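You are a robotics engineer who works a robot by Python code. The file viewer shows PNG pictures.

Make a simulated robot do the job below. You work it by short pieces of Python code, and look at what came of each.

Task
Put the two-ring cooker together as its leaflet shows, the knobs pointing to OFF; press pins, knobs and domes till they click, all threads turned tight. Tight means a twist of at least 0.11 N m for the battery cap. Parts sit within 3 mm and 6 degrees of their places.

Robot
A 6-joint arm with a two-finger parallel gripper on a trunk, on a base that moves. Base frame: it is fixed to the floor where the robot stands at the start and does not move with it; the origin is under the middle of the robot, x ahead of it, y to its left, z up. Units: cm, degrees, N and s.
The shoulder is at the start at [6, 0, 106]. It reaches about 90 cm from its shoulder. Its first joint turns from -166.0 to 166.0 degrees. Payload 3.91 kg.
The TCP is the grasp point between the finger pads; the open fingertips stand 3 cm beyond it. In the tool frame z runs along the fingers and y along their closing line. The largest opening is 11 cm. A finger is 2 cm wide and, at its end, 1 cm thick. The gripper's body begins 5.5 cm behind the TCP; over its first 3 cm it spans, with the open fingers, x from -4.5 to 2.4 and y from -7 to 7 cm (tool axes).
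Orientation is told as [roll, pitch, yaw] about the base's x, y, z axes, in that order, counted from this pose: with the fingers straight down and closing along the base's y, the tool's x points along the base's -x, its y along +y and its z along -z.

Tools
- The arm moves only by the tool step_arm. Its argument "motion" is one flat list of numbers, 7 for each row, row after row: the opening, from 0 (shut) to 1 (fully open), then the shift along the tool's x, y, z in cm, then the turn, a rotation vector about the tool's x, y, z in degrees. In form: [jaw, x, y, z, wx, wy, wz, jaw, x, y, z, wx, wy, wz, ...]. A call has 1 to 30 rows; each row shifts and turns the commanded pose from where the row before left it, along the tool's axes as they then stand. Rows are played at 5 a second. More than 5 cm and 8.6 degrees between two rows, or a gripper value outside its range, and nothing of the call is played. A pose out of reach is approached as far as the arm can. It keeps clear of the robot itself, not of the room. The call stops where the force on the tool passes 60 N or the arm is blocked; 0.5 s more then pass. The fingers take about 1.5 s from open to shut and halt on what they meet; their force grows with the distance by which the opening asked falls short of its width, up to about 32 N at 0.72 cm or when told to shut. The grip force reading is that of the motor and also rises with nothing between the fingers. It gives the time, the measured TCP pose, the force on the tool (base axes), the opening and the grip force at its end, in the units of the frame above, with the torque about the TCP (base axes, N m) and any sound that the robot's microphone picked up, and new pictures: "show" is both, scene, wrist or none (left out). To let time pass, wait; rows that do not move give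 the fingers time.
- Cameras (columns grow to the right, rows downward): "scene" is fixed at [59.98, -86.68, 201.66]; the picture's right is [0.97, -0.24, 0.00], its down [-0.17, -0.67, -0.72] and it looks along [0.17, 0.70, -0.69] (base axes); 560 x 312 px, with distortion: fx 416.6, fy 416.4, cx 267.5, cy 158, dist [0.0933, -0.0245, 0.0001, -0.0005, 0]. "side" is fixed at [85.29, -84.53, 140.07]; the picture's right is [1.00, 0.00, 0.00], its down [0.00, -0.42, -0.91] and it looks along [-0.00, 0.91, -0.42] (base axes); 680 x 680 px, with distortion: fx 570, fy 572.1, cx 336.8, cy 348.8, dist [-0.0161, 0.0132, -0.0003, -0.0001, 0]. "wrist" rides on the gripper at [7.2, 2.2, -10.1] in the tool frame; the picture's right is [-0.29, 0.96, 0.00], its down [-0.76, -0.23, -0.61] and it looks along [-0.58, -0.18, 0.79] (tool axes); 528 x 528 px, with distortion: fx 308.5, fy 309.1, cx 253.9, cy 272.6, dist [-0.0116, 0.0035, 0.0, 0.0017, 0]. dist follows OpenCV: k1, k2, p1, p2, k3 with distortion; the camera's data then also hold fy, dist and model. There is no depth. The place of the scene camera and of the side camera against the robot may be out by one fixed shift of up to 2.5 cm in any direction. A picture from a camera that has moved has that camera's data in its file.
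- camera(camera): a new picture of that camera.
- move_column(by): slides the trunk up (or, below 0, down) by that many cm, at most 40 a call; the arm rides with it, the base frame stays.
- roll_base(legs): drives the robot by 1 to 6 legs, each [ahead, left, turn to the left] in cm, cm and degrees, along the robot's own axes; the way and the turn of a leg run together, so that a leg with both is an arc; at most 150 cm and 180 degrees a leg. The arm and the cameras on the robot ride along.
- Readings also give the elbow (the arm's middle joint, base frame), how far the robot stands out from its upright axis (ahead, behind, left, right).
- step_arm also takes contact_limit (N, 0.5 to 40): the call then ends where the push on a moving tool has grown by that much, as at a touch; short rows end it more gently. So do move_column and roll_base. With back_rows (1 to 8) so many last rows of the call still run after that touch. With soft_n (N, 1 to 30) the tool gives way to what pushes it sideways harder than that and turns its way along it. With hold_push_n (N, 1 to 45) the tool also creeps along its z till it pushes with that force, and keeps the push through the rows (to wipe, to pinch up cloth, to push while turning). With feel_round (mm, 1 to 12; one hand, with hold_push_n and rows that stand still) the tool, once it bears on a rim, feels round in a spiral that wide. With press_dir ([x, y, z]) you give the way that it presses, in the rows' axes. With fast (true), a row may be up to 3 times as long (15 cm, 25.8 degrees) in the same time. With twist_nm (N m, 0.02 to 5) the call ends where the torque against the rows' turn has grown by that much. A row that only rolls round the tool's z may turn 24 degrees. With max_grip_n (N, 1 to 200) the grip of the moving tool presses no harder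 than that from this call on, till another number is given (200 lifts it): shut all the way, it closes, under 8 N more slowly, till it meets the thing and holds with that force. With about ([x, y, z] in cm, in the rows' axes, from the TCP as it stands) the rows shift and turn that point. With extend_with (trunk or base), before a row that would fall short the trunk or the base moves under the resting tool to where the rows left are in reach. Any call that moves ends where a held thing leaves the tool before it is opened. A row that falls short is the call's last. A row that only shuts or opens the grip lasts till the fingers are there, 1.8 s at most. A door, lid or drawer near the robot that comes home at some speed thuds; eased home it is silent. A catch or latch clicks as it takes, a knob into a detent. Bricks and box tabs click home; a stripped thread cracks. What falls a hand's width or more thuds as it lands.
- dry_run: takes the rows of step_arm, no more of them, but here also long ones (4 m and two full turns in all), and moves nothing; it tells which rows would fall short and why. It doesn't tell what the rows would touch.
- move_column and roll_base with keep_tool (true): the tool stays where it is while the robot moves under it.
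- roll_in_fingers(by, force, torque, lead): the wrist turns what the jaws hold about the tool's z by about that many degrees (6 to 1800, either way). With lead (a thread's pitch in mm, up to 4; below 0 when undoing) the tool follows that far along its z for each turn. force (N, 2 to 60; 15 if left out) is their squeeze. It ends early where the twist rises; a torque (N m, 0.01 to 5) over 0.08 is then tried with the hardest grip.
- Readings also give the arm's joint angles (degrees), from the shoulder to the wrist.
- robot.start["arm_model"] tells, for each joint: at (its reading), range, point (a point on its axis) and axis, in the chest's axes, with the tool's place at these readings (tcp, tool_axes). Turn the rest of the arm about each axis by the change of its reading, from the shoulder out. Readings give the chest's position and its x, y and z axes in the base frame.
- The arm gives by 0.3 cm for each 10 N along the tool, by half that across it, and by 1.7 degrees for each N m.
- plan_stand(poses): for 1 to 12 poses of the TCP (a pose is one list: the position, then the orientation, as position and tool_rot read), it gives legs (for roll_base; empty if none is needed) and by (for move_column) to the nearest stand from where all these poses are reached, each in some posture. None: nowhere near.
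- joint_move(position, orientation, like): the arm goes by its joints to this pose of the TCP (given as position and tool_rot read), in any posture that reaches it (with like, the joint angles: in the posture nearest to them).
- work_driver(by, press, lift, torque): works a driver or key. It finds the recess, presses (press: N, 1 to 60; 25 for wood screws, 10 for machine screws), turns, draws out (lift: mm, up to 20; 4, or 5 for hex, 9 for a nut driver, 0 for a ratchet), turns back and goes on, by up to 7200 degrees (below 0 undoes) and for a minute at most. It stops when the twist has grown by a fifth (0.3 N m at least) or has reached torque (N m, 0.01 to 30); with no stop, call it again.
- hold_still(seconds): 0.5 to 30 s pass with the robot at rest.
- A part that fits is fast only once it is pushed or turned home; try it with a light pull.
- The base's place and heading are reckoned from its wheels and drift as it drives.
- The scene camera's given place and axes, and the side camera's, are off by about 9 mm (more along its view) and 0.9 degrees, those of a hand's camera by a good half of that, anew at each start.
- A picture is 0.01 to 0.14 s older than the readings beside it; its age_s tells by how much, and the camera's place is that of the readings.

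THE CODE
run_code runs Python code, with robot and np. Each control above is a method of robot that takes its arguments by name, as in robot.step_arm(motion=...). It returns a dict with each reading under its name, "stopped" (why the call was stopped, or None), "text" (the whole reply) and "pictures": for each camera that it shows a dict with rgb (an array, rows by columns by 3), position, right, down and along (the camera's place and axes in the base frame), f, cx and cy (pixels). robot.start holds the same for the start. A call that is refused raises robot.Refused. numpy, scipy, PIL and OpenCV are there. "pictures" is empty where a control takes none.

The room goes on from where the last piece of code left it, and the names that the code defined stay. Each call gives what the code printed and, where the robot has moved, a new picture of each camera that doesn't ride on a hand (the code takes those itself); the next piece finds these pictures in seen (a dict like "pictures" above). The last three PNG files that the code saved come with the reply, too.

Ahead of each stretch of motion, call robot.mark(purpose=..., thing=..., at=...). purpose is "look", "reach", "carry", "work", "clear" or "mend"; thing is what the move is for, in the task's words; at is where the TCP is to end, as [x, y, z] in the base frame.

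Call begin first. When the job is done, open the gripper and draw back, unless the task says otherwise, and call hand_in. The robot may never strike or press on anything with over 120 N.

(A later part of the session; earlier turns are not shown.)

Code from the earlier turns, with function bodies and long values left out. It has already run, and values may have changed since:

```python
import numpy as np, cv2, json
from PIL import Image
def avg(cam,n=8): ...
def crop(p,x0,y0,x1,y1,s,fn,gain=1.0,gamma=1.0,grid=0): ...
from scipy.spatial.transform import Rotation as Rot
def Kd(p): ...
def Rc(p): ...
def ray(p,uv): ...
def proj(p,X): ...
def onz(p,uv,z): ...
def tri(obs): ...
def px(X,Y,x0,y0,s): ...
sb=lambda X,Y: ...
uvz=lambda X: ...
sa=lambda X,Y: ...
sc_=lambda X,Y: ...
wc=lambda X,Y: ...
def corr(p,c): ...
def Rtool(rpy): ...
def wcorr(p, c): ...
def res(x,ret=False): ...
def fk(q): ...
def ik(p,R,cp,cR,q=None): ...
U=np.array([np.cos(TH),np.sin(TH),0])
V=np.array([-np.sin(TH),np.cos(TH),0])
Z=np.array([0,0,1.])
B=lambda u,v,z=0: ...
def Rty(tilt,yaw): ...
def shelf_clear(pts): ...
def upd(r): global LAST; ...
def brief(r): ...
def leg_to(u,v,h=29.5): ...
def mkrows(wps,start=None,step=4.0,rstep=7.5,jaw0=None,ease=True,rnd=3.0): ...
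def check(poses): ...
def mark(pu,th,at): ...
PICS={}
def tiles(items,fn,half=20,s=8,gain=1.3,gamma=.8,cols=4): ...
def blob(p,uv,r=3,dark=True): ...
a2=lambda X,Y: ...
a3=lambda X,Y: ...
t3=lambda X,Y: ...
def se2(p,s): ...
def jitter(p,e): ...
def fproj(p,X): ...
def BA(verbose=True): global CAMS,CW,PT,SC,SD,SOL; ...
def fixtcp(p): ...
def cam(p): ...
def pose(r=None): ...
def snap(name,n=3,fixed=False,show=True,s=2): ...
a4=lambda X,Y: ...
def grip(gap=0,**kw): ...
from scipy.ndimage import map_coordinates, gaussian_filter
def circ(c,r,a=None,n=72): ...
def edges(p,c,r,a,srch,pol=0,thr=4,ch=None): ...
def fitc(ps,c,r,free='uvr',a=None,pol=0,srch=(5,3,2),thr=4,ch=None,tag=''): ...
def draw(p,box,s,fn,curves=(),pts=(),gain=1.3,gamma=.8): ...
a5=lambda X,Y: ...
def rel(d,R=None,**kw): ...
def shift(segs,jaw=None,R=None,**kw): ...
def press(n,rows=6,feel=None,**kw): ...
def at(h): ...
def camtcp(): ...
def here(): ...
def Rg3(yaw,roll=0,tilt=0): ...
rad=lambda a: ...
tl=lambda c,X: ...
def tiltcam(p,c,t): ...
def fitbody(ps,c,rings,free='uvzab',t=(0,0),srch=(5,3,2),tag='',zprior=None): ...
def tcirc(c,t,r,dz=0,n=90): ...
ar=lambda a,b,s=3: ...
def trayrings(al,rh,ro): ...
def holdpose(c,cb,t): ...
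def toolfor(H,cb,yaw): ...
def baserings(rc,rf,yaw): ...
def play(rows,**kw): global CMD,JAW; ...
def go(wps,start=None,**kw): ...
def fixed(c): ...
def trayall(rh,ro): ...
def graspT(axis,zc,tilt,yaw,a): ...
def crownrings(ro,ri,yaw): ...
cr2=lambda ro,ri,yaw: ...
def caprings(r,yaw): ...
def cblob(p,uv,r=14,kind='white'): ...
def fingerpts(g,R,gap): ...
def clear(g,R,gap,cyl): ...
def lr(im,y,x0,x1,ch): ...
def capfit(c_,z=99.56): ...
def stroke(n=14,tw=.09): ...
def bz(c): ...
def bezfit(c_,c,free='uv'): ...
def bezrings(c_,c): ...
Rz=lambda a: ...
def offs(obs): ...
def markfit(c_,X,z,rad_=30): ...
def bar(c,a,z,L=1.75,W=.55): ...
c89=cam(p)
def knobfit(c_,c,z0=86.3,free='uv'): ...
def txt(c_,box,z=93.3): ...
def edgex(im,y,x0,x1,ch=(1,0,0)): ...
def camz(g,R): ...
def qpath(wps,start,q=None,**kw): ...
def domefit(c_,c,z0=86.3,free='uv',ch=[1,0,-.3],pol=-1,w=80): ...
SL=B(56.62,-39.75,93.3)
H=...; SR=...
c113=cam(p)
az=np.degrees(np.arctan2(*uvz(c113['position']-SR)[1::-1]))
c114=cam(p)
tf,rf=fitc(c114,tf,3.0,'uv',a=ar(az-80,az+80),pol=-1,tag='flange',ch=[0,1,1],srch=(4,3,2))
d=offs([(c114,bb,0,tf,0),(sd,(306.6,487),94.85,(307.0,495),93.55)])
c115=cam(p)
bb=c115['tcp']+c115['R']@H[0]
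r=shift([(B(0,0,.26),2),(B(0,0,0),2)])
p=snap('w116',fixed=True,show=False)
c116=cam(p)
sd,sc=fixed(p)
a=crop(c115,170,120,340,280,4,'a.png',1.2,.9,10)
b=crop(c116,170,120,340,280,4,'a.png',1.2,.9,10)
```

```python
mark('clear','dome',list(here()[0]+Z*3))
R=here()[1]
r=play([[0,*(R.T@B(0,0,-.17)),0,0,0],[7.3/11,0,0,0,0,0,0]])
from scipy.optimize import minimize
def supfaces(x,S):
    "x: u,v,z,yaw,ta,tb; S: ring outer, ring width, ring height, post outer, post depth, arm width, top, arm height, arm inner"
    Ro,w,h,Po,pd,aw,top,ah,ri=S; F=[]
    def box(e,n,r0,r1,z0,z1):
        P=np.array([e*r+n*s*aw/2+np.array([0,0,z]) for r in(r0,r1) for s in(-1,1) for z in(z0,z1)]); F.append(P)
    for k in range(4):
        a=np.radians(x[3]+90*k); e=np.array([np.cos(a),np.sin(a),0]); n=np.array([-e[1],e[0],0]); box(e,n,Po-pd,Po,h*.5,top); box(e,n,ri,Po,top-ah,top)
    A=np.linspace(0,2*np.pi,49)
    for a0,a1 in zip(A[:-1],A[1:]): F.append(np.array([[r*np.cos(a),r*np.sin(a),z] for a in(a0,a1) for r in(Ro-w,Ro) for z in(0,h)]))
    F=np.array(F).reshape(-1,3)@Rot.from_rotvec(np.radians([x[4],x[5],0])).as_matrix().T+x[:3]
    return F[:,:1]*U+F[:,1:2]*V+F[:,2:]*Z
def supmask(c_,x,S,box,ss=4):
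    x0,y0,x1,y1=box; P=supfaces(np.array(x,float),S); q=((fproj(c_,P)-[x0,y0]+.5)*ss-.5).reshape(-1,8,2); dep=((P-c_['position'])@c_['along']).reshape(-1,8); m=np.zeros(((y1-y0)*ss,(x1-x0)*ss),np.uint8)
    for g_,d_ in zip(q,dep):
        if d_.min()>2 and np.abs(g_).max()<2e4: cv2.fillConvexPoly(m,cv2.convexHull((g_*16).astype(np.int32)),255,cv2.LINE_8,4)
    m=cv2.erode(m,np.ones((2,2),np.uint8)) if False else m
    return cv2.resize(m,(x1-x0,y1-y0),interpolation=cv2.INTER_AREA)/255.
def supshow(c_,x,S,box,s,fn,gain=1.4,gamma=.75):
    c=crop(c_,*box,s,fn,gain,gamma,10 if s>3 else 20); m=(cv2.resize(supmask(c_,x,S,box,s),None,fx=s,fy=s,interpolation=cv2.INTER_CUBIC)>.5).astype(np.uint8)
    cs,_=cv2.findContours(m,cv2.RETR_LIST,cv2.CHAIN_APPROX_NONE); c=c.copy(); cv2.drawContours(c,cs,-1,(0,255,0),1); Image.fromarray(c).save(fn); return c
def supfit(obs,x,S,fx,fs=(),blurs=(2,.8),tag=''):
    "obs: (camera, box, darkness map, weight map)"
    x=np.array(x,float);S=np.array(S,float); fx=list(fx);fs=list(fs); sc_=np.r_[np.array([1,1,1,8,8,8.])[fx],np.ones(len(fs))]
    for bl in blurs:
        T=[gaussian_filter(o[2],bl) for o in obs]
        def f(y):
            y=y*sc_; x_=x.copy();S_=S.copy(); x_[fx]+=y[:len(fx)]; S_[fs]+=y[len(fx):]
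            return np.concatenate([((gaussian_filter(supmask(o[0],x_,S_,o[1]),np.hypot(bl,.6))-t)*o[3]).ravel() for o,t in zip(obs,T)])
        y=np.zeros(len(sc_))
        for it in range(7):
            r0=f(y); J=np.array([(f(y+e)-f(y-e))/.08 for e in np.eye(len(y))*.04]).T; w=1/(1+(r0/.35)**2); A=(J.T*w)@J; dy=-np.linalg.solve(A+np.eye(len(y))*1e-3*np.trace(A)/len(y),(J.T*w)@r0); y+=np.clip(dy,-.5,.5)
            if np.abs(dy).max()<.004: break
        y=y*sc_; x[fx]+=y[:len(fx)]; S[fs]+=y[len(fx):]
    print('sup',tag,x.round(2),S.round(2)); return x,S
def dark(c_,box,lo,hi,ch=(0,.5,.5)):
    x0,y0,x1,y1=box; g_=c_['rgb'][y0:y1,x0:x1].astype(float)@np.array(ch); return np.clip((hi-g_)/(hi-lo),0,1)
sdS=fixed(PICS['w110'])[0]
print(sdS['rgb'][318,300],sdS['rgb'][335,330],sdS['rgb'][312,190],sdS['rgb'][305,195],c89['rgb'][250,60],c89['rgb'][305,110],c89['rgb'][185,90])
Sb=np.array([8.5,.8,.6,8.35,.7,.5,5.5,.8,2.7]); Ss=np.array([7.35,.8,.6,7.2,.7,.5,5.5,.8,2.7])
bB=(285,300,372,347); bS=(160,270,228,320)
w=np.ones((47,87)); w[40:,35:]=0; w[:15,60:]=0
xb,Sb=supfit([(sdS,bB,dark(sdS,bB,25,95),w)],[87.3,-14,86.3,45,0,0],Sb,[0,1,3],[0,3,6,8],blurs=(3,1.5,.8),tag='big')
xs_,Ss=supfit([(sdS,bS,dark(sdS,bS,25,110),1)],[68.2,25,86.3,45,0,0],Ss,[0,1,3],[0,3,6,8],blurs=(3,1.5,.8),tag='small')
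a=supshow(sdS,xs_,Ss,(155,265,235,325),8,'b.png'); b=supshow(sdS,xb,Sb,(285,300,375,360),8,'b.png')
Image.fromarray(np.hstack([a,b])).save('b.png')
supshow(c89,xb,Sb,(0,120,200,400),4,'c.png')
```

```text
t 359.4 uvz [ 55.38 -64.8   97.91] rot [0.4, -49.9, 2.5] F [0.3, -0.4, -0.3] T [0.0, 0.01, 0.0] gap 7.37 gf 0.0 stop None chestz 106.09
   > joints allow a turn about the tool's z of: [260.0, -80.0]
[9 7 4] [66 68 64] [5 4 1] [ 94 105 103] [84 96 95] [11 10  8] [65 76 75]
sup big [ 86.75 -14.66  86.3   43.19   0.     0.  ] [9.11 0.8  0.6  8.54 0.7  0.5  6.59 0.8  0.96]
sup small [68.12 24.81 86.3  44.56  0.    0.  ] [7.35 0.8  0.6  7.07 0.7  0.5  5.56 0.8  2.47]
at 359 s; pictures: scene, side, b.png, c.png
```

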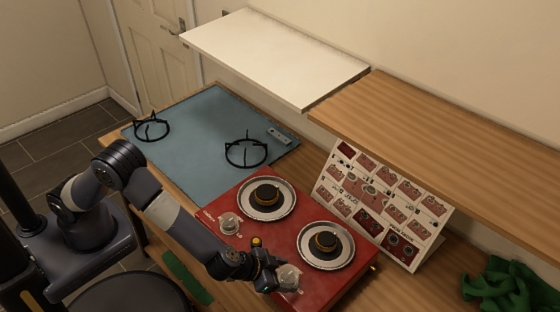

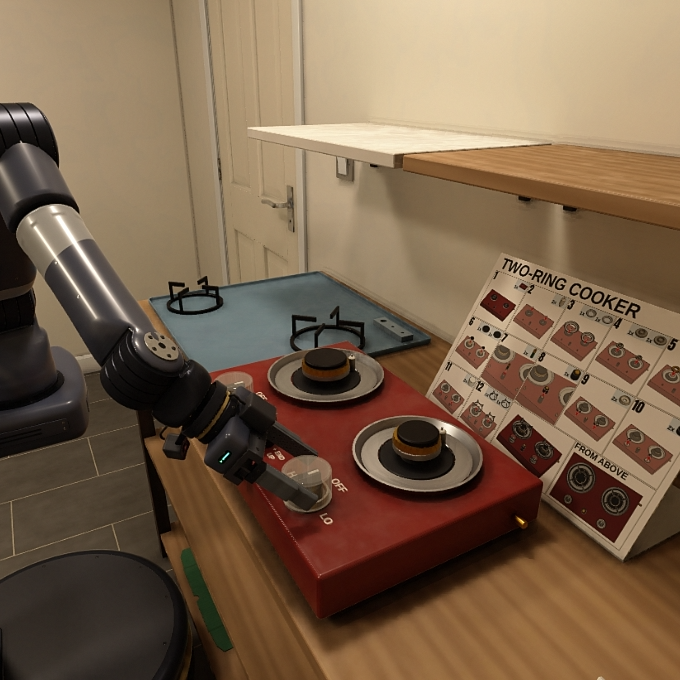

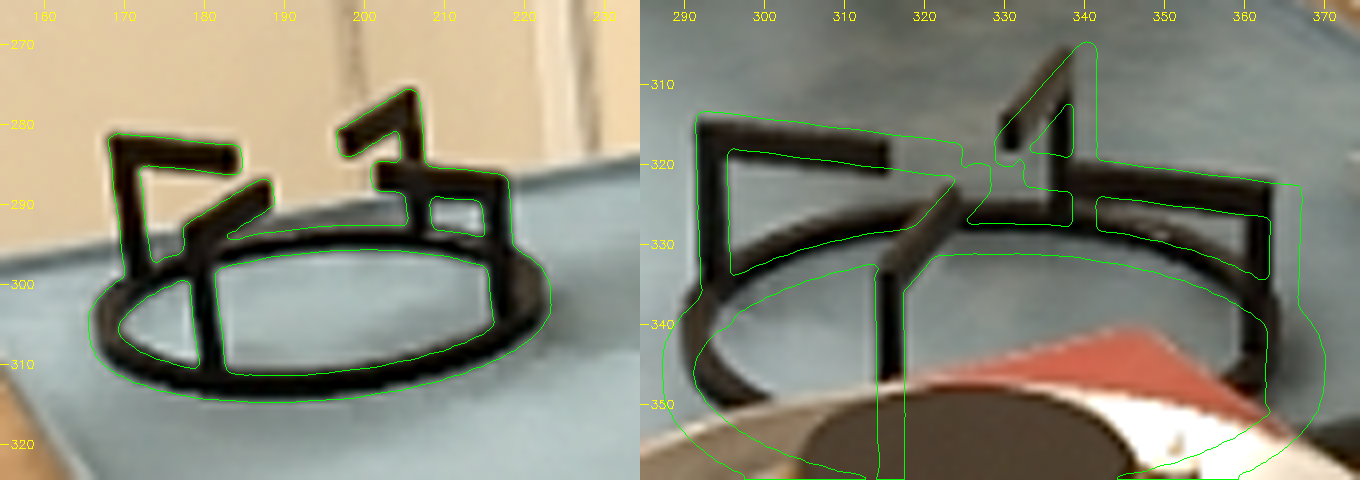

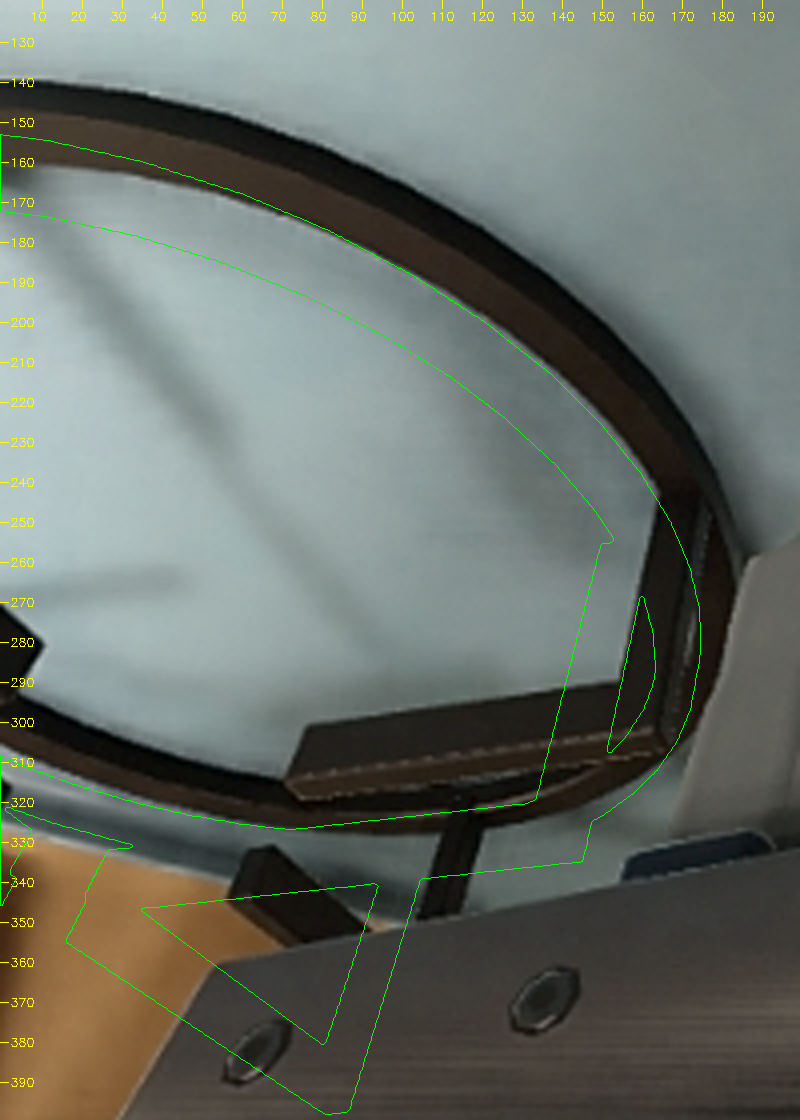

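```python
Sb=np.array([8.4,.8,.6,8.2,.7,.5,5.5,.8,2.8])
b89=(0,130,184,350); w89=np.ones((220,184)); w89[200:,:]=0
xb,Sb=supfit([(c89,b89,dark(c89,b89,28,55),w89*.5)],[87.2,-12.8,86.3,45,0,0],Sb,[0,1,3],[],blurs=(8,4,2),tag='big')
xb,Sb=supfit([(c89,b89,dark(c89,b89,28,55),w89*.5)],xb,Sb,[0,1,3],[0,1,3,4,6,7,8],blurs=(2,1),tag='big')
xb2,_=supfit([(sdS,bB,dark(sdS,bB,22,52),w)],xb,Sb,[0,1,3],[],blurs=(1.5,.8),tag='big side')
a=supshow(sdS,xb2,Sb,(285,300,375,360),8,'b.png')
supshow(c89,xb,Sb,(0,120,200,400),4,'c.png')
# rectified top view from the leaflet
src=np.float32([[573.6,451.7],[642,496.3],[614,542],[548.8,493.5]]); W,Hh=988,646
M=cv2.getPerspectiveTransform(src,np.float32([[0,0],[W,0],[W,Hh],[0,Hh]])+20)
Image.fromarray(np.clip(cv2.warpPerspective(sdS['rgb'].astype(np.float32),M,(W+40,Hh+40),flags=cv2.INTER_CUBIC)*1.6,0,255).astype(np.uint8)).save('a.png')
```

```text
sup big [ 87.5  -12.64  86.3   45.51   0.     0.  ] [8.4 0.8 0.6 8.2 0.7 0.5 5.5 0.8 2.8]
sup big [ 87.47 -12.88  86.3   46.48   0.     0.  ] [8.72 0.94 0.6  8.56 0.88 0.5  5.84 1.25 2.71]
sup big side [ 87.4  -12.77  86.3   44.94   0.     0.  ] [8.72 0.94 0.6  8.56 0.88 0.5  5.84 1.25 2.71]
at 359 s; pictures: b.png, c.png, a.png
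```

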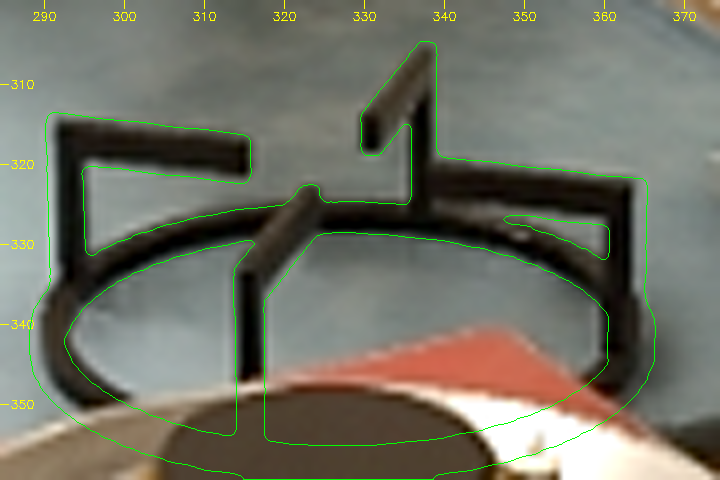

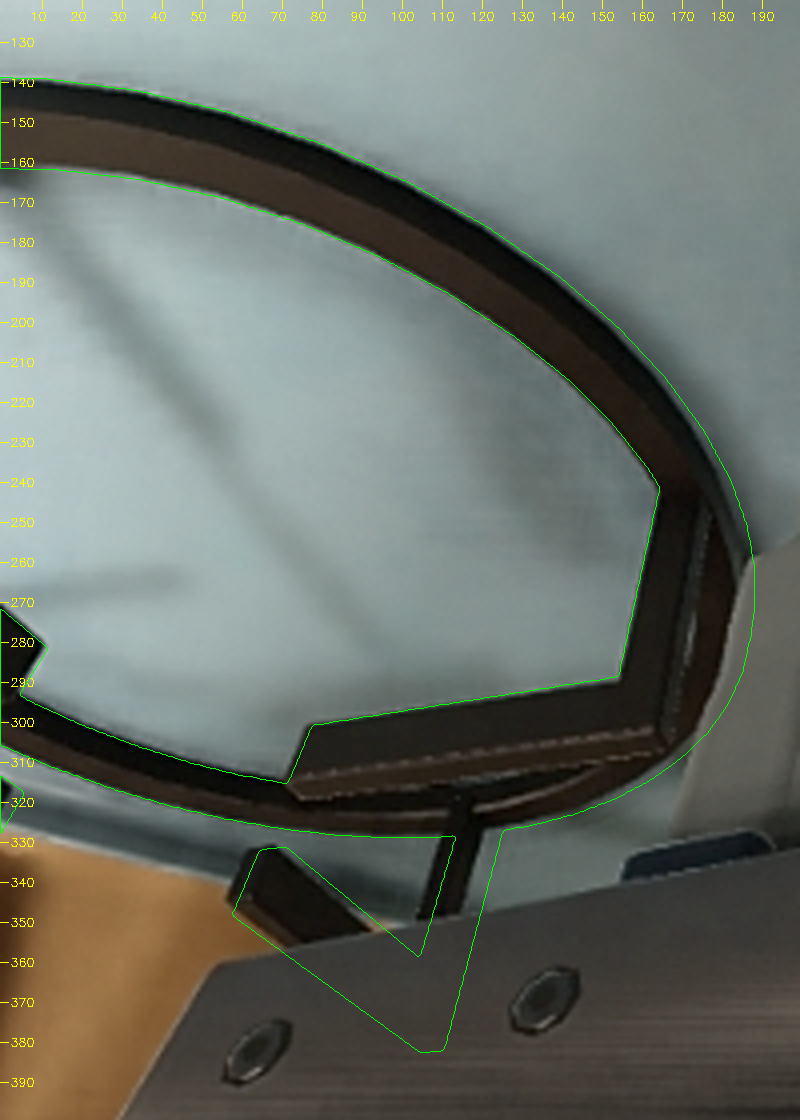

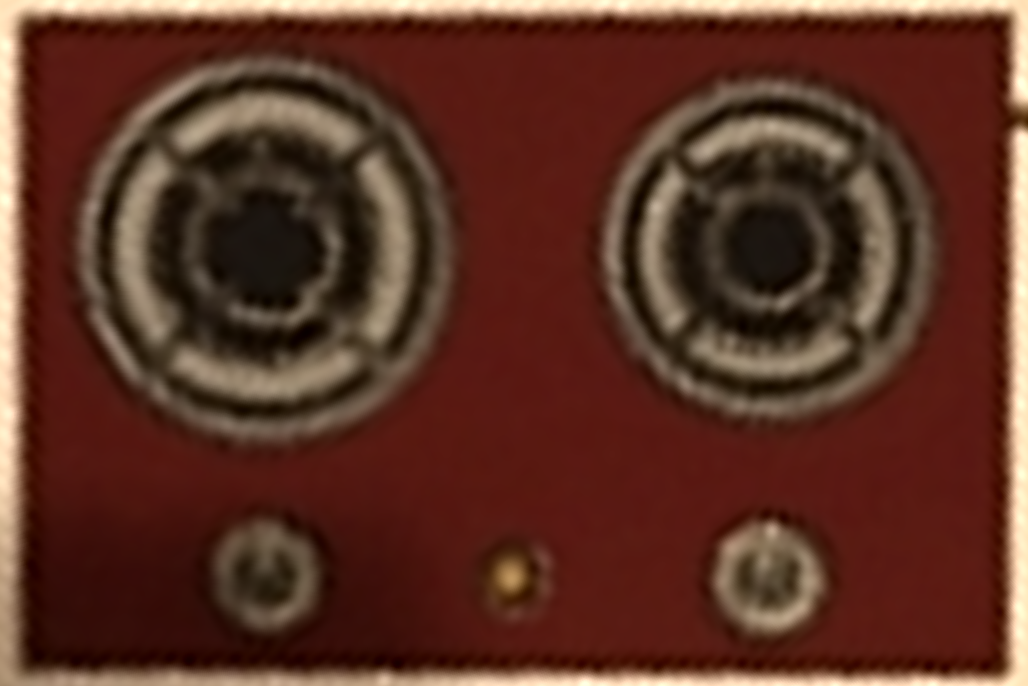

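```python
def supgrasp(x,k,r_in,tilt=20,zc=90.5):
    a=x[3]+90*k; c=B(x[0],x[1],0)+rad(a)*(r_in+1.75); yaw=(a+180+180)%360-180
    return graspT(c,zc,tilt,yaw,0)
xs_=np.array([68.15,24.85,86.3,44.6,0,0]); Ss=np.array([7.3,.8,.6,7.1,.7,.5,5.5,.8,2.55])
g,R=supgrasp(xs_,2,2.55); print(uvz(g))
pre=g-R[:,2]*3.0
CMD=here()
wps=[(CMD[0]+B(-.8,.4,4),None,7.3),(B(58,-52,106),Rg3(-14,0,43),6),(B(61,-20,104),Rg3(10,0,30),4),(B(62.5,12,100),Rg3(38,0,21),2.8),(pre+B(-.4,-2,1.8),R,2.8),(pre,R,2.8)]
Q=qpath(wps+[(g,R,2.8)],CMD,step=4.5,rnd=2.2); print(Q.round(0))
rows,poses=mkrows(wps,start=CMD,step=4.5,rnd=2.2)
print([clear(p_,R_,row[0]*11,[(B(56.8,-52.3,0),1.75,99.4),(SR,3,97.4),(SL,3,97.4)])[0] for row,(p_,R_) in zip(rows[:12],poses)])
```

```text
[65.   21.74 93.65]
[[ 55. -64. 100.  74.  47.  74.  63.  38. -90.   0.  37.]
 [ 55. -62. 103.  73.  42.  76.  59.  40. -87.   0.  36.]
 [ 56. -58. 104.  70.  38.  81.  55.  42. -86.   0.  34.]
 [ 57. -54. 105.  68.  33.  84.  51.  44. -83.   0.  32.]
 [ 58. -50. 106.  65.  29.  88.  49.  44. -82.   0.  31.]
 [ 59. -46. 106.  62.  25.  94.  47.  43. -82.   0.  30.]
 [ 59. -41. 105.  58.  22.  99.  46.  42. -82.   0.  30.]
 [ 59. -37. 105.  54.  18. 103.  44.  41. -80.   0.  29.]
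 [ 60. -33. 105.  49.  15. 107.  41.  40. -77.   0.  28.]
 [ 60. -29. 105.  43.  12. 110.  38.  39. -73.   0.  27.]
 [ 61. -24. 104.  37.  10. 113.  35.  38. -67.   0.  26.]
 [ 61. -20. 104.  29.   8. 115.  31.  37. -61.   0.  25.]
 [ 61. -16. 103.  22.   7. 117.  28.  35. -55.   0.  24.]
 [ 61. -11. 103.  14.   7. 118.  25.  34. -49.   0.  24.]
 [ 62.  -7. 102.   6.   8. 118.  21.  32. -42.   0.  23.]
 [ 62.  -3. 102.  -2.   9. 117.  17.  31. -35.   0.  22.]
 [ 62.   1. 101. -10.  11. 115.  13.  31. -28.   0.  22.]
 [ 62.   6. 101. -17.  14. 112.  10.  32. -23.   0.  21.]
 [ 62.  10. 100. -23.  18. 109.   8.  33. -19.   0.  20.]
 [ 63.  14.  99. -28.  22. 104.   7.  34. -17.   0.  19.]
 [ 64.  18.  98. -32.  27.  99.   7.  34. -16.   0.  19.]
 [ 64.  21.  96. -35.  33.  96.   6.  32. -14.   0.  19.]
 [ 65.  22.  94. -35.  36.  95.   6.  29. -14.   0.  20.]]
[[4.57, 0.52, 15.74], [3.78, 2.53, 14.49], [2.32, 3.82, 11.84], [3.34, 6.37, 9.46], [3.59, 10.0, 7.06], [3.82, 13.9, 5.38], [6.86, 18.06, 5.01], [10.74, 22.23, 4.73], [14.91, 26.53, 5.15], [19.25, 30.9, 7.8], [23.46, 35.14, 11.38], [27.65, 39.36, 15.32]]
at 359 s; pictures: none, as the robot has not moved
```

```python
mark('reach','pan support',list(g))
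r=go(wps,step=4.5,rnd=2.2)
p=snap('w117',fixed=True,show=False); c117=cam(p); sd,sc=fixed(p)
supshow(c117,xs_,Ss,(40,0,480,380),2,'a.png',1.2,.85)
draw(sd,(270,440,345,520),10,'b.png',[])
```

```text
rows 22 shelf 18.5 ikerr 0.00 minq3 74 q [-34.73  31.79  95.95   5.67  32.67 -13.38]
t 365.0 uvz [64.46 20.84 96.07] rot [-0.4, -20.3, 73.8] F [-0.3, -0.5, 0.0] T [-0.01, -0.02, -0.02] gap 2.83 gf 0.1 stop None chestz 106.07
   > joints allow a turn about the tool's z of: [180.0, -160.0]
   miss [ 0.19 -0.16 -0.4 ] [ 0.18 -0.37 -0.41]
at 365 s; pictures: scene, side, a.png, b.png
```

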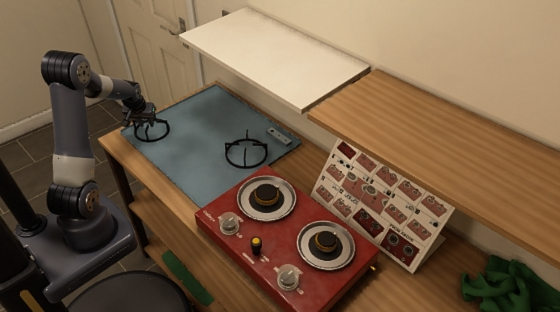

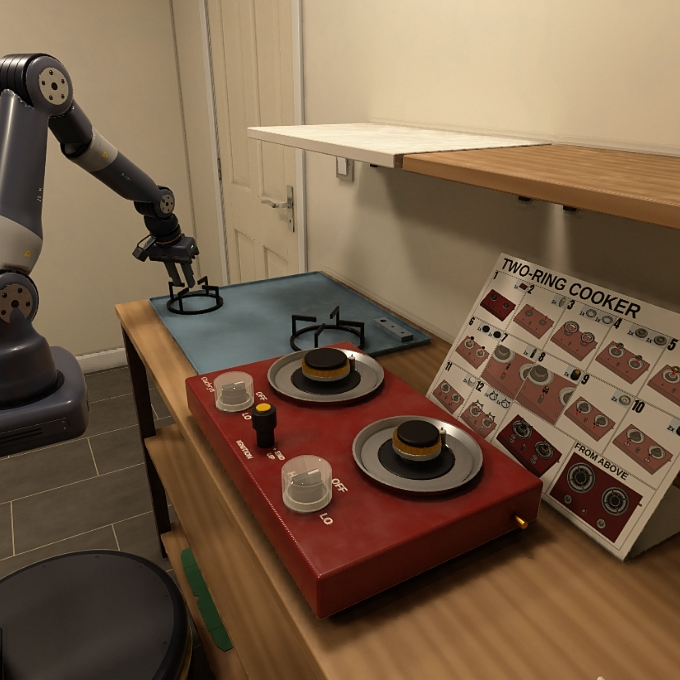

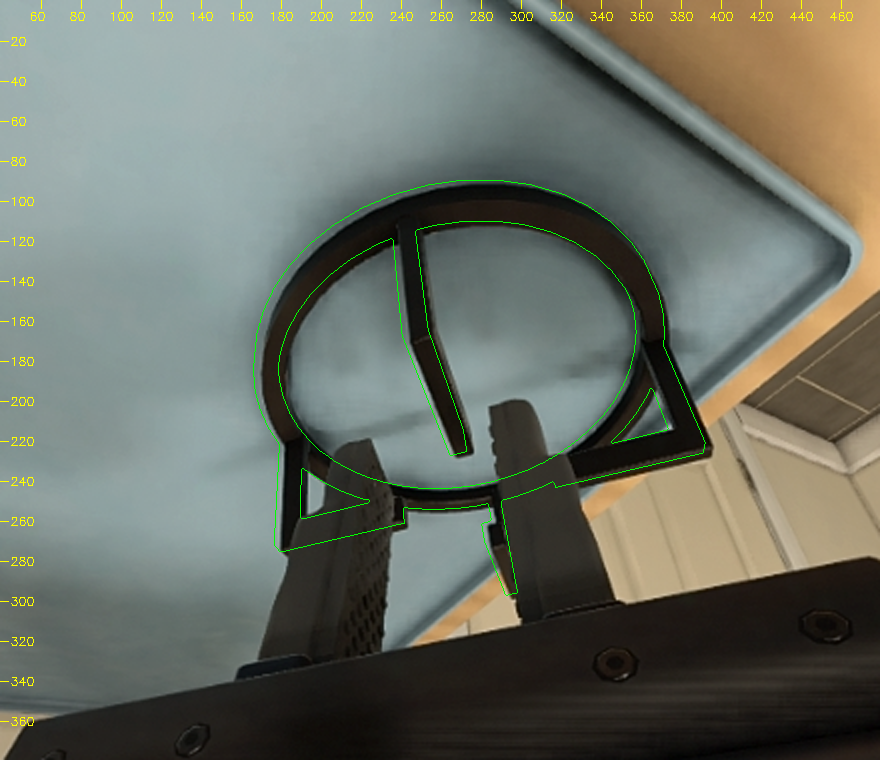

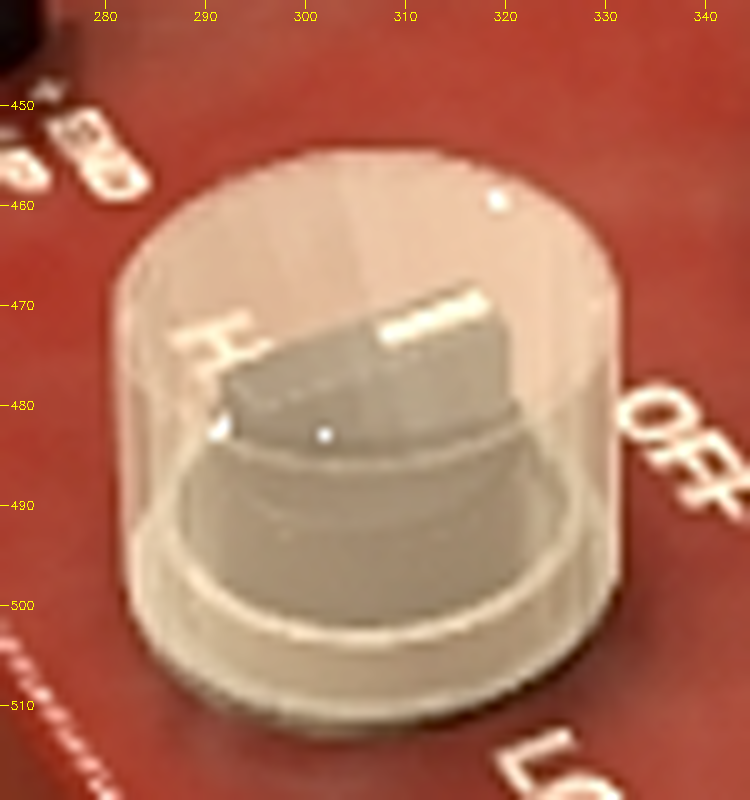

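```python
def fingermask(c_,box,gap,grow=3):
    x0,y0,x1,y1=box; m=np.zeros((y1-y0,x1-x0),np.uint8)
    for sy in(-1,1):
        for (za,zb,t_) in((3,1,1.0),(1.0,-6,1.75)):
            P=np.array([[x_,sy*(gap/2+.05+y_),z_] for x_ in(-1.0,1.0) for y_ in(0,t_) for z_ in(za,zb)])@c_['R'].T+c_['tcp']
            cv2.fillConvexPoly(m,cv2.convexHull((fproj(c_,P)-[x0,y0]).astype(np.int32)),1)
    ys,xs=np.mgrid[y0:y1,x0:x1]; m[ys>360-(xs-55)*.197]=1
    return 1.-cv2.dilate(m,np.ones((2*grow+1,2*grow+1),np.uint8))
bx=(155,80,405,305); W_=fingermask(c117,bx,2.9)
print(c117['rgb'][100,300],c117['rgb'][150,300],c117['rgb'][85,280],c117['rgb'][130,350],c117['rgb'][240,370])
x1_,S1=supfit([(c117,bx,dark(c117,bx,22,42),W_)],xs_,Ss,[0,1,3],[],blurs=(3,1.5))
x1_,S1=supfit([(c117,bx,dark(c117,bx,22,42),W_)],x1_,S1,[0,1,3],[0,1,2,3,4,5,6,7,8],blurs=(1.2,.8))
supshow(c117,x1_,S1,bx,4,'a.png',1.4,.75)
Image.fromarray((dark(c117,bx,22,42)*W_*200+(1-W_)*80).astype(np.uint8)).resize((750,675)).save('b.png')
```

```text
[11  9  7] [72 84 82] [51 61 62] [20 15 10] [139 123  92]
sup  [68.18 25.11 86.3  45.05  0.    0.  ] [7.3  0.8  0.6  7.1  0.7  0.5  5.5  0.8  2.55]
sup  [68.13 25.08 86.3  44.99  0.    0.  ] [7.26 0.77 0.7  7.12 0.7  0.44 5.65 1.02 2.71]
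at 365 s; pictures: a.png, b.png
```

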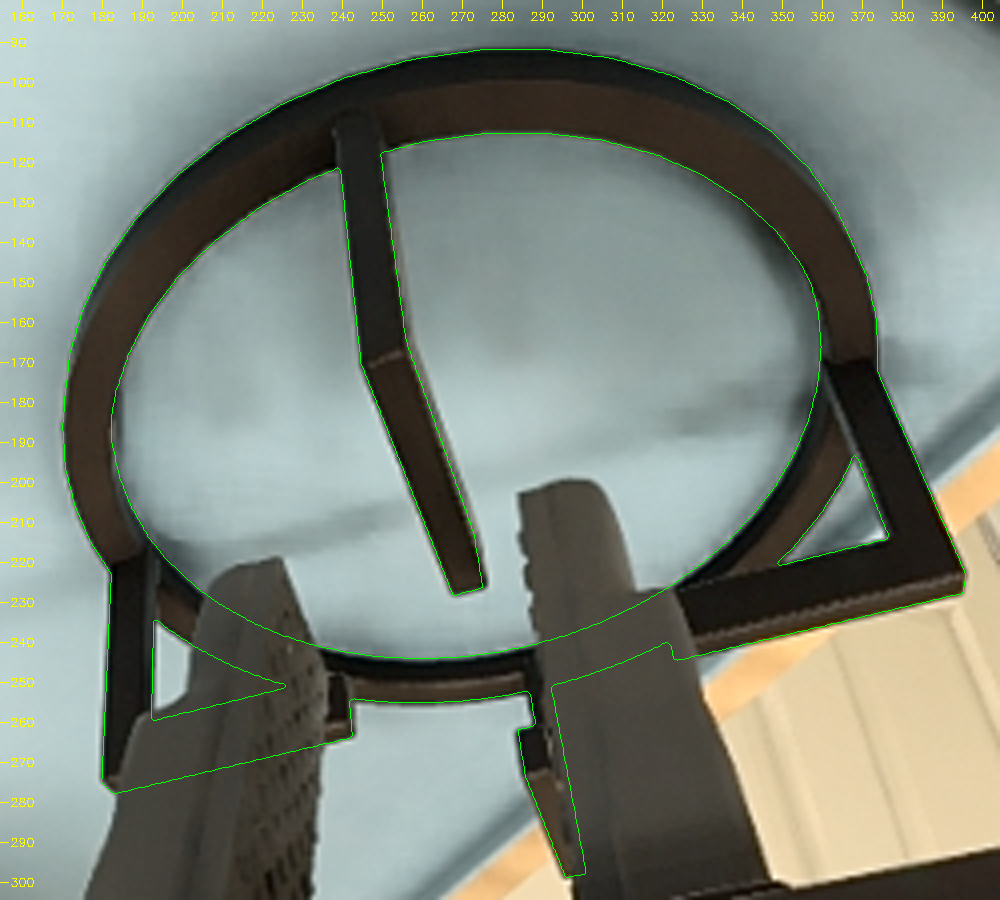

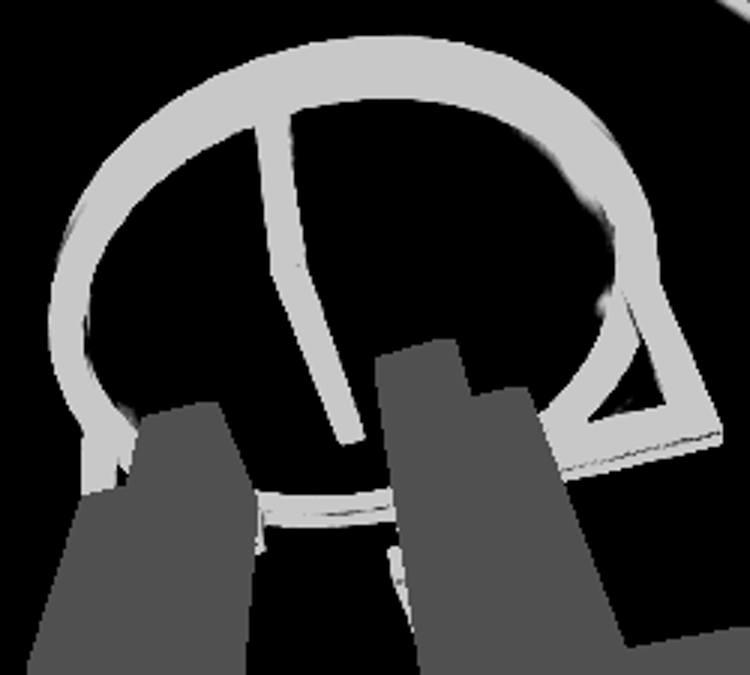

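```python
Ss=S1.copy()
g,R=supgrasp(x1_,2,2.75,zc=90.42); print(uvz(g))
CMD=here()
r=go([(g,R,2.0)],step=1.5,ease=False)
p=snap('w118',show=False); c118=cam(p)
bx=(150,90,420,310)
x2_,_=supfit([(c118,bx,dark(c118,bx,22,42),fingermask(c118,bx,2.1))],x1_,Ss,[0,1,3],[],blurs=(3,1))
pt=B(x2_[0],x2_[1],91.45)+rad(x2_[3]+180)*3.7; print(tl(c118,pt))
supshow(c118,x2_,Ss,bx,3,'a.png',1.4,.75)
if abs(tl(c118,pt)[1])<.25:
    r=grip(0,max_grip_n=200)
    p=snap('w119',show=False); c119=cam(p)
    x3_,_=supfit([(c119,bx,dark(c119,bx,22,42),fingermask(c119,bx,.5))],x2_,Ss,[0,1,3],[],blurs=(3,1))
    supshow(c119,x3_,Ss,bx,3,'b.png',1.4,.75)
```

```text
[64.86 21.81 93.57]
rows 2 shelf 19.3 ikerr 0.00 minq3 95 q [-34.86  36.04  95.27   6.62  29.07 -14.62]
t 365.8 uvz [64.83 21.95 93.6 ] rot [0.2, -19.5, 74.7] F [-0.1, -0.8, -0.6] T [0.0, -0.01, 0.02] gap 1.95 gf 0.1 stop None chestz 106.07
   > joints allow a turn about the tool's z of: [180.0, -150.0]
   miss [0.01 0.19 0.01] [-0.46  0.33  0.26]
sup  [68.16 25.22 86.3  45.05  0.    0.  ] [7.26 0.77 0.7  7.12 0.7  0.44 5.65 1.02 2.71]
[-0.09 -0.06  2.27]
t 366.3 uvz [64.79 21.93 93.54] rot [0.1, -19.5, 74.6] F [0.2, 0.1, -0.1] T [0.03, 0.01, -0.08] gap 0.59 gf 32.4 stop None chestz 106.07
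   > mean force: [0.27, -0.2, -0.11]
   > joints allow a turn about the tool's z of: [180.0, -150.0]
sup  [68.08 25.07 86.3  45.14  0.    0.  ] [7.26 0.77 0.7  7.12 0.7  0.44 5.65 1.02 2.71]
at 366 s; pictures: scene, side, a.png, b.png
```

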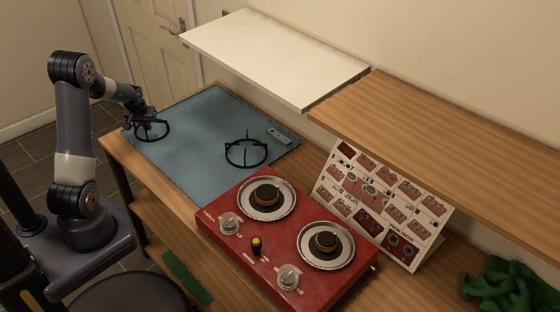

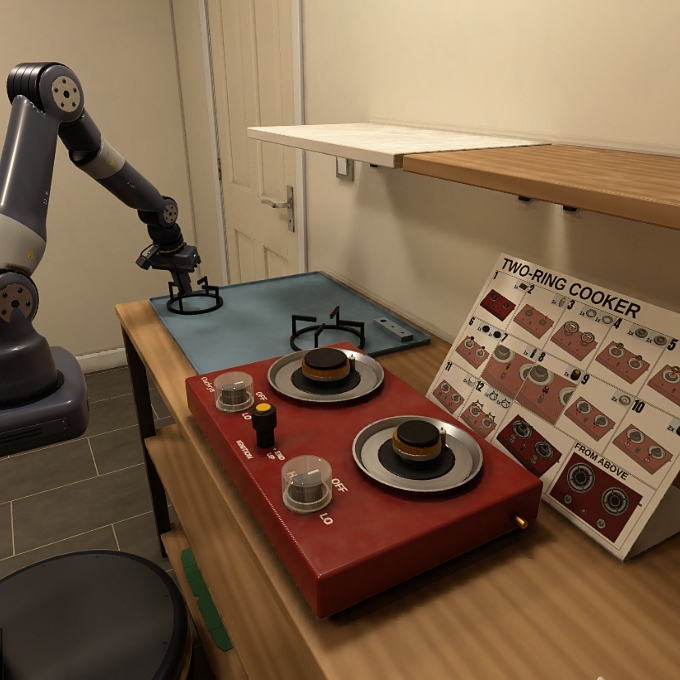

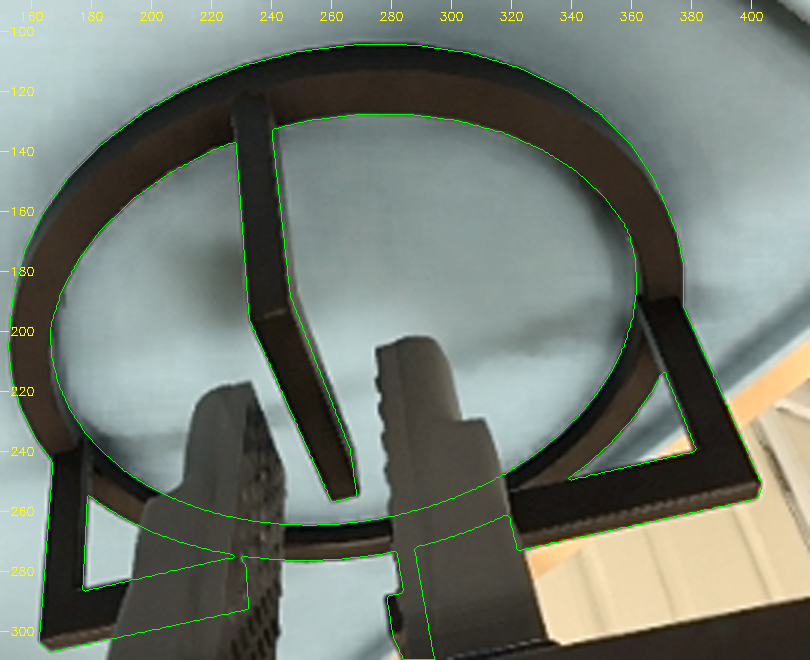

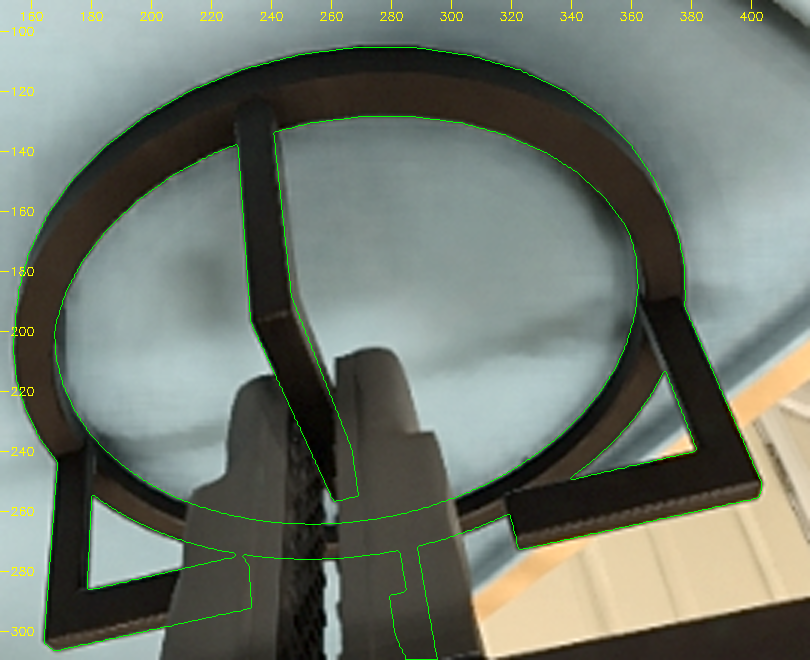

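```python
mark('carry','pan support',list(B(70.5,-62.4,100.8)))
r=shift([(B(0,0,1),1),(B(0,-.5,2.5),1)])
p=snap('w120',show=False,fixed=True); c120=cam(p)
H=holdpose(c119,B(*x3_[:3]),(0,0)); X=uvz(c120['tcp']+c120['R']@H[0]); print(X)
x4_,_=supfit([(c120,bx,dark(c120,bx,24,44),fingermask(c120,bx,.5))],np.r_[X,x3_[3],0,0],Ss,[0,1,2,3,4,5],[],blurs=(3,1))
supshow(c120,x4_,Ss,bx,3,'b.png',1.4,.75)
```

```text
t 367.4 uvz [64.85 21.41 97.04] rot [0.1, -19.4, 74.7] F [-0.4, 0.6, -3.7] T [-0.14, 0.05, 0.0] gap 0.56 gf 32.4 stop None chestz 106.07
   > joints allow a turn about the tool's z of: [180.0, -150.0]
[68.21 24.7  89.79]
sup  [68.23 24.72 89.79 45.32  0.3  -0.28] [7.26 0.77 0.7  7.12 0.7  0.44 5.65 1.02 2.71]
at 367 s; pictures: scene, side, b.png
```

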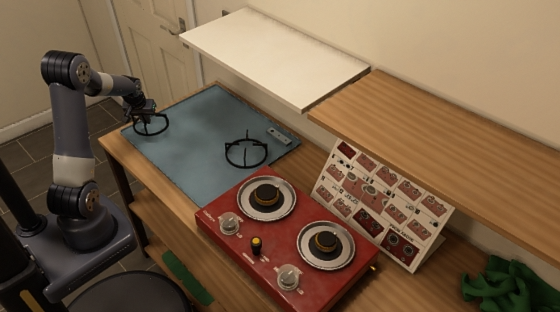

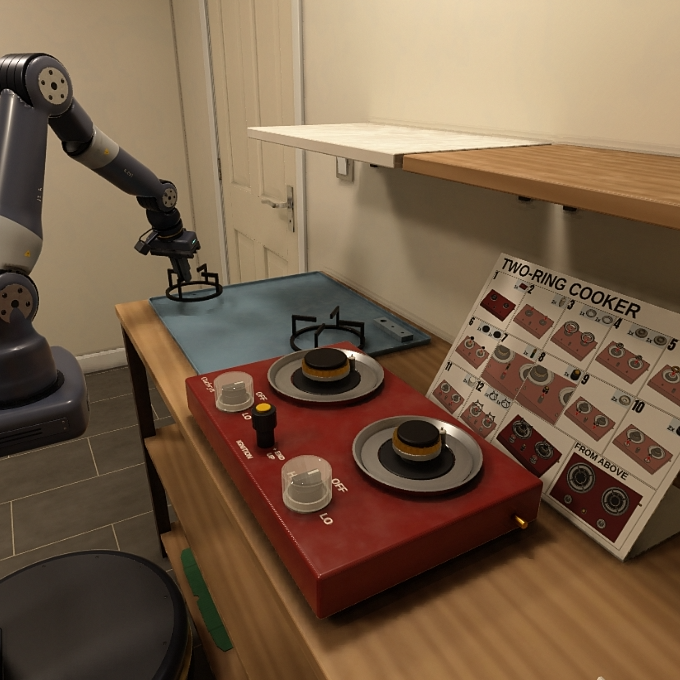

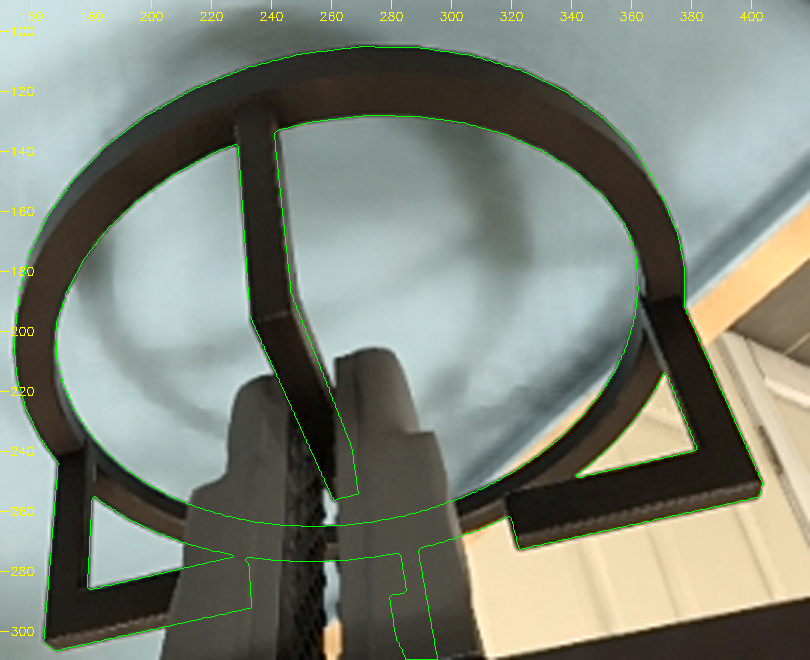

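```python
yw=45.6-90-45.2
BRc=B(73.2,-65.1,93.55)
g,R=toolfor(H,BRc+Z*5.3,yw); print(uvz(g))
CMD=here()
def viaS(u,v,z,y): g_,R_=toolfor(H,B(u,v,z),y); return (g_,R_,0)
wps=[viaS(69,12,94,-12),viaS(71,-22,99.8,-47),viaS(72.5,-50,99.8,-77),(g,R,0)]
Q=qpath(wps,CMD,step=3.6); print(Q.round(0))
rows,poses=mkrows(wps,start=CMD,step=3.6)
print(np.array([uvz(p_+R_@H[0]) for p_,R_ in poses]).round(1).tolist())
```

```text
[ 69.92 -61.82 106.17]
[[ 65.  20.  98. -33.  30.  95.   6.  35. -14.   0.  18.]
 [ 65.  16.  99. -29.  27.  98.   6.  36. -14.   0.  17.]
 [ 65.  13. 100. -26.  23. 101.   6.  37. -15.   0.  17.]
 [ 65.  10. 101. -21.  20. 102.   6.  38. -15.   0.  17.]
 [ 65.   6. 102. -17.  18. 104.   6.  39. -16.   0.  17.]
 [ 65.   3. 103. -12.  16. 105.   7.  40. -17.   0.  17.]
 [ 66.  -1. 103.  -7.  15. 106.   7.  41. -19.   0.  17.]
 [ 66.  -4. 104.  -2.  14. 105.   8.  42. -20.   0.  17.]
 [ 66.  -8. 104.   3.  13. 105.   8.  44. -21.   0.  17.]
 [ 66. -11. 105.   8.  13. 104.   8.  45. -23.   0.  16.]
 [ 66. -14. 106.  13.  13. 102.   9.  46. -24.   0.  16.]
 [ 66. -18. 106.  18.  14. 100.   9.  48. -24.   0.  16.]
 [ 66. -21. 107.  22.  15.  97.   9.  49. -25.   0.  16.]
 [ 67. -25. 107.  27.  17.  95.   9.  50. -25.   0.  16.]
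 [ 67. -28. 107.  30.  20.  91.   8.  51. -24.   0.  15.]
 [ 67. -32. 107.  34.  23.  88.   8.  52. -23.   0.  15.]
 [ 68. -35. 107.  37.  25.  84.   8.  53. -22.   0.  14.]
 [ 68. -39. 107.  39.  29.  79.   7.  54. -20.   0.  14.]
 [ 68. -43. 107.  42.  32.  74.   6.  55. -18.   0.  13.]
 [ 68. -46. 107.  44.  36.  68.   5.  57. -15.   0.  13.]
 [ 69. -50. 107.  46.  40.  62.   5.  60. -13.   0.  12.]
 [ 69. -53. 107.  48.  44.  54.   4.  62. -12.   0.  12.]
 [ 69. -57. 107.  50.  49.  46.   3.  65. -10.   0.  11.]
 [ 70. -60. 106.  51.  55.  36.   3.  69.  -8.   0.  11.]
 [ 70. -62. 106.  52.  59.  30.   2.  72.  -7.   0.  10.]]
[[68.3, 22.9, 90.3], [68.5, 19.4, 91.5], [68.8, 15.9, 92.7], [69.0, 12.3, 93.8], [69.3, 8.6, 94.6], [69.6, 4.8, 95.2], [69.8, 1.1, 95.9], [70.1, -2.7, 96.5], [70.3, -6.5, 97.2], [70.5, -10.2, 97.8], [70.7, -14.0, 98.4], [70.8, -17.8, 99.1], [71.0, -21.6, 99.6], [71.2, -25.4, 99.8], [71.5, -29.3, 99.8], [71.7, -33.1, 99.8], [71.9, -36.9, 99.8], [72.1, -40.8, 99.8], [72.3, -44.6, 99.8], [72.4, -48.4, 99.8], [72.6, -52.2, 99.7], [72.8, -55.9, 99.4], [73.0, -59.6, 99.2], [73.1, -63.3, 99.0], [73.2, -65.1, 98.8]]
at 367 s; pictures: none, as the robot has not moved
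```

```python
r=go(wps,step=3.6)
p=snap('w121',show=False,fixed=True); c121=cam(p); sd,sc=fixed(p)
X=uvz(c121['tcp']+c121['R']@H[0]); print(X)
xh=np.r_[X,45.6,0,0]
supshow(c121,xh,Ss,(60,0,480,330),2,'a.png',1.3,.8)
supshow(sd,xh,Ss,(340,340,500,500),6,'b.png',1.3,.8)
```

```text
rows 25 shelf 10.5 ikerr 0.00 minq3 30 q [52.07 58.51 30.08  2.45 72.08 -7.11]
t 373.0 uvz [ 69.84 -62.05 106.07] rot [0.4, -19.0, -15.3] F [0.0, 0.2, -3.3] T [0.05, 0.11, 0.0] gap 0.56 gf 32.2 stop None chestz 106.1
   > joints allow a turn about the tool's z of: [180.0, -160.0]
   miss [-0.09 -0.18 -0.18] [ 0.51  0.36 -0.13]
[ 73.09 -65.15  98.56]
at 373 s; pictures: scene, side, a.png, b.png
```

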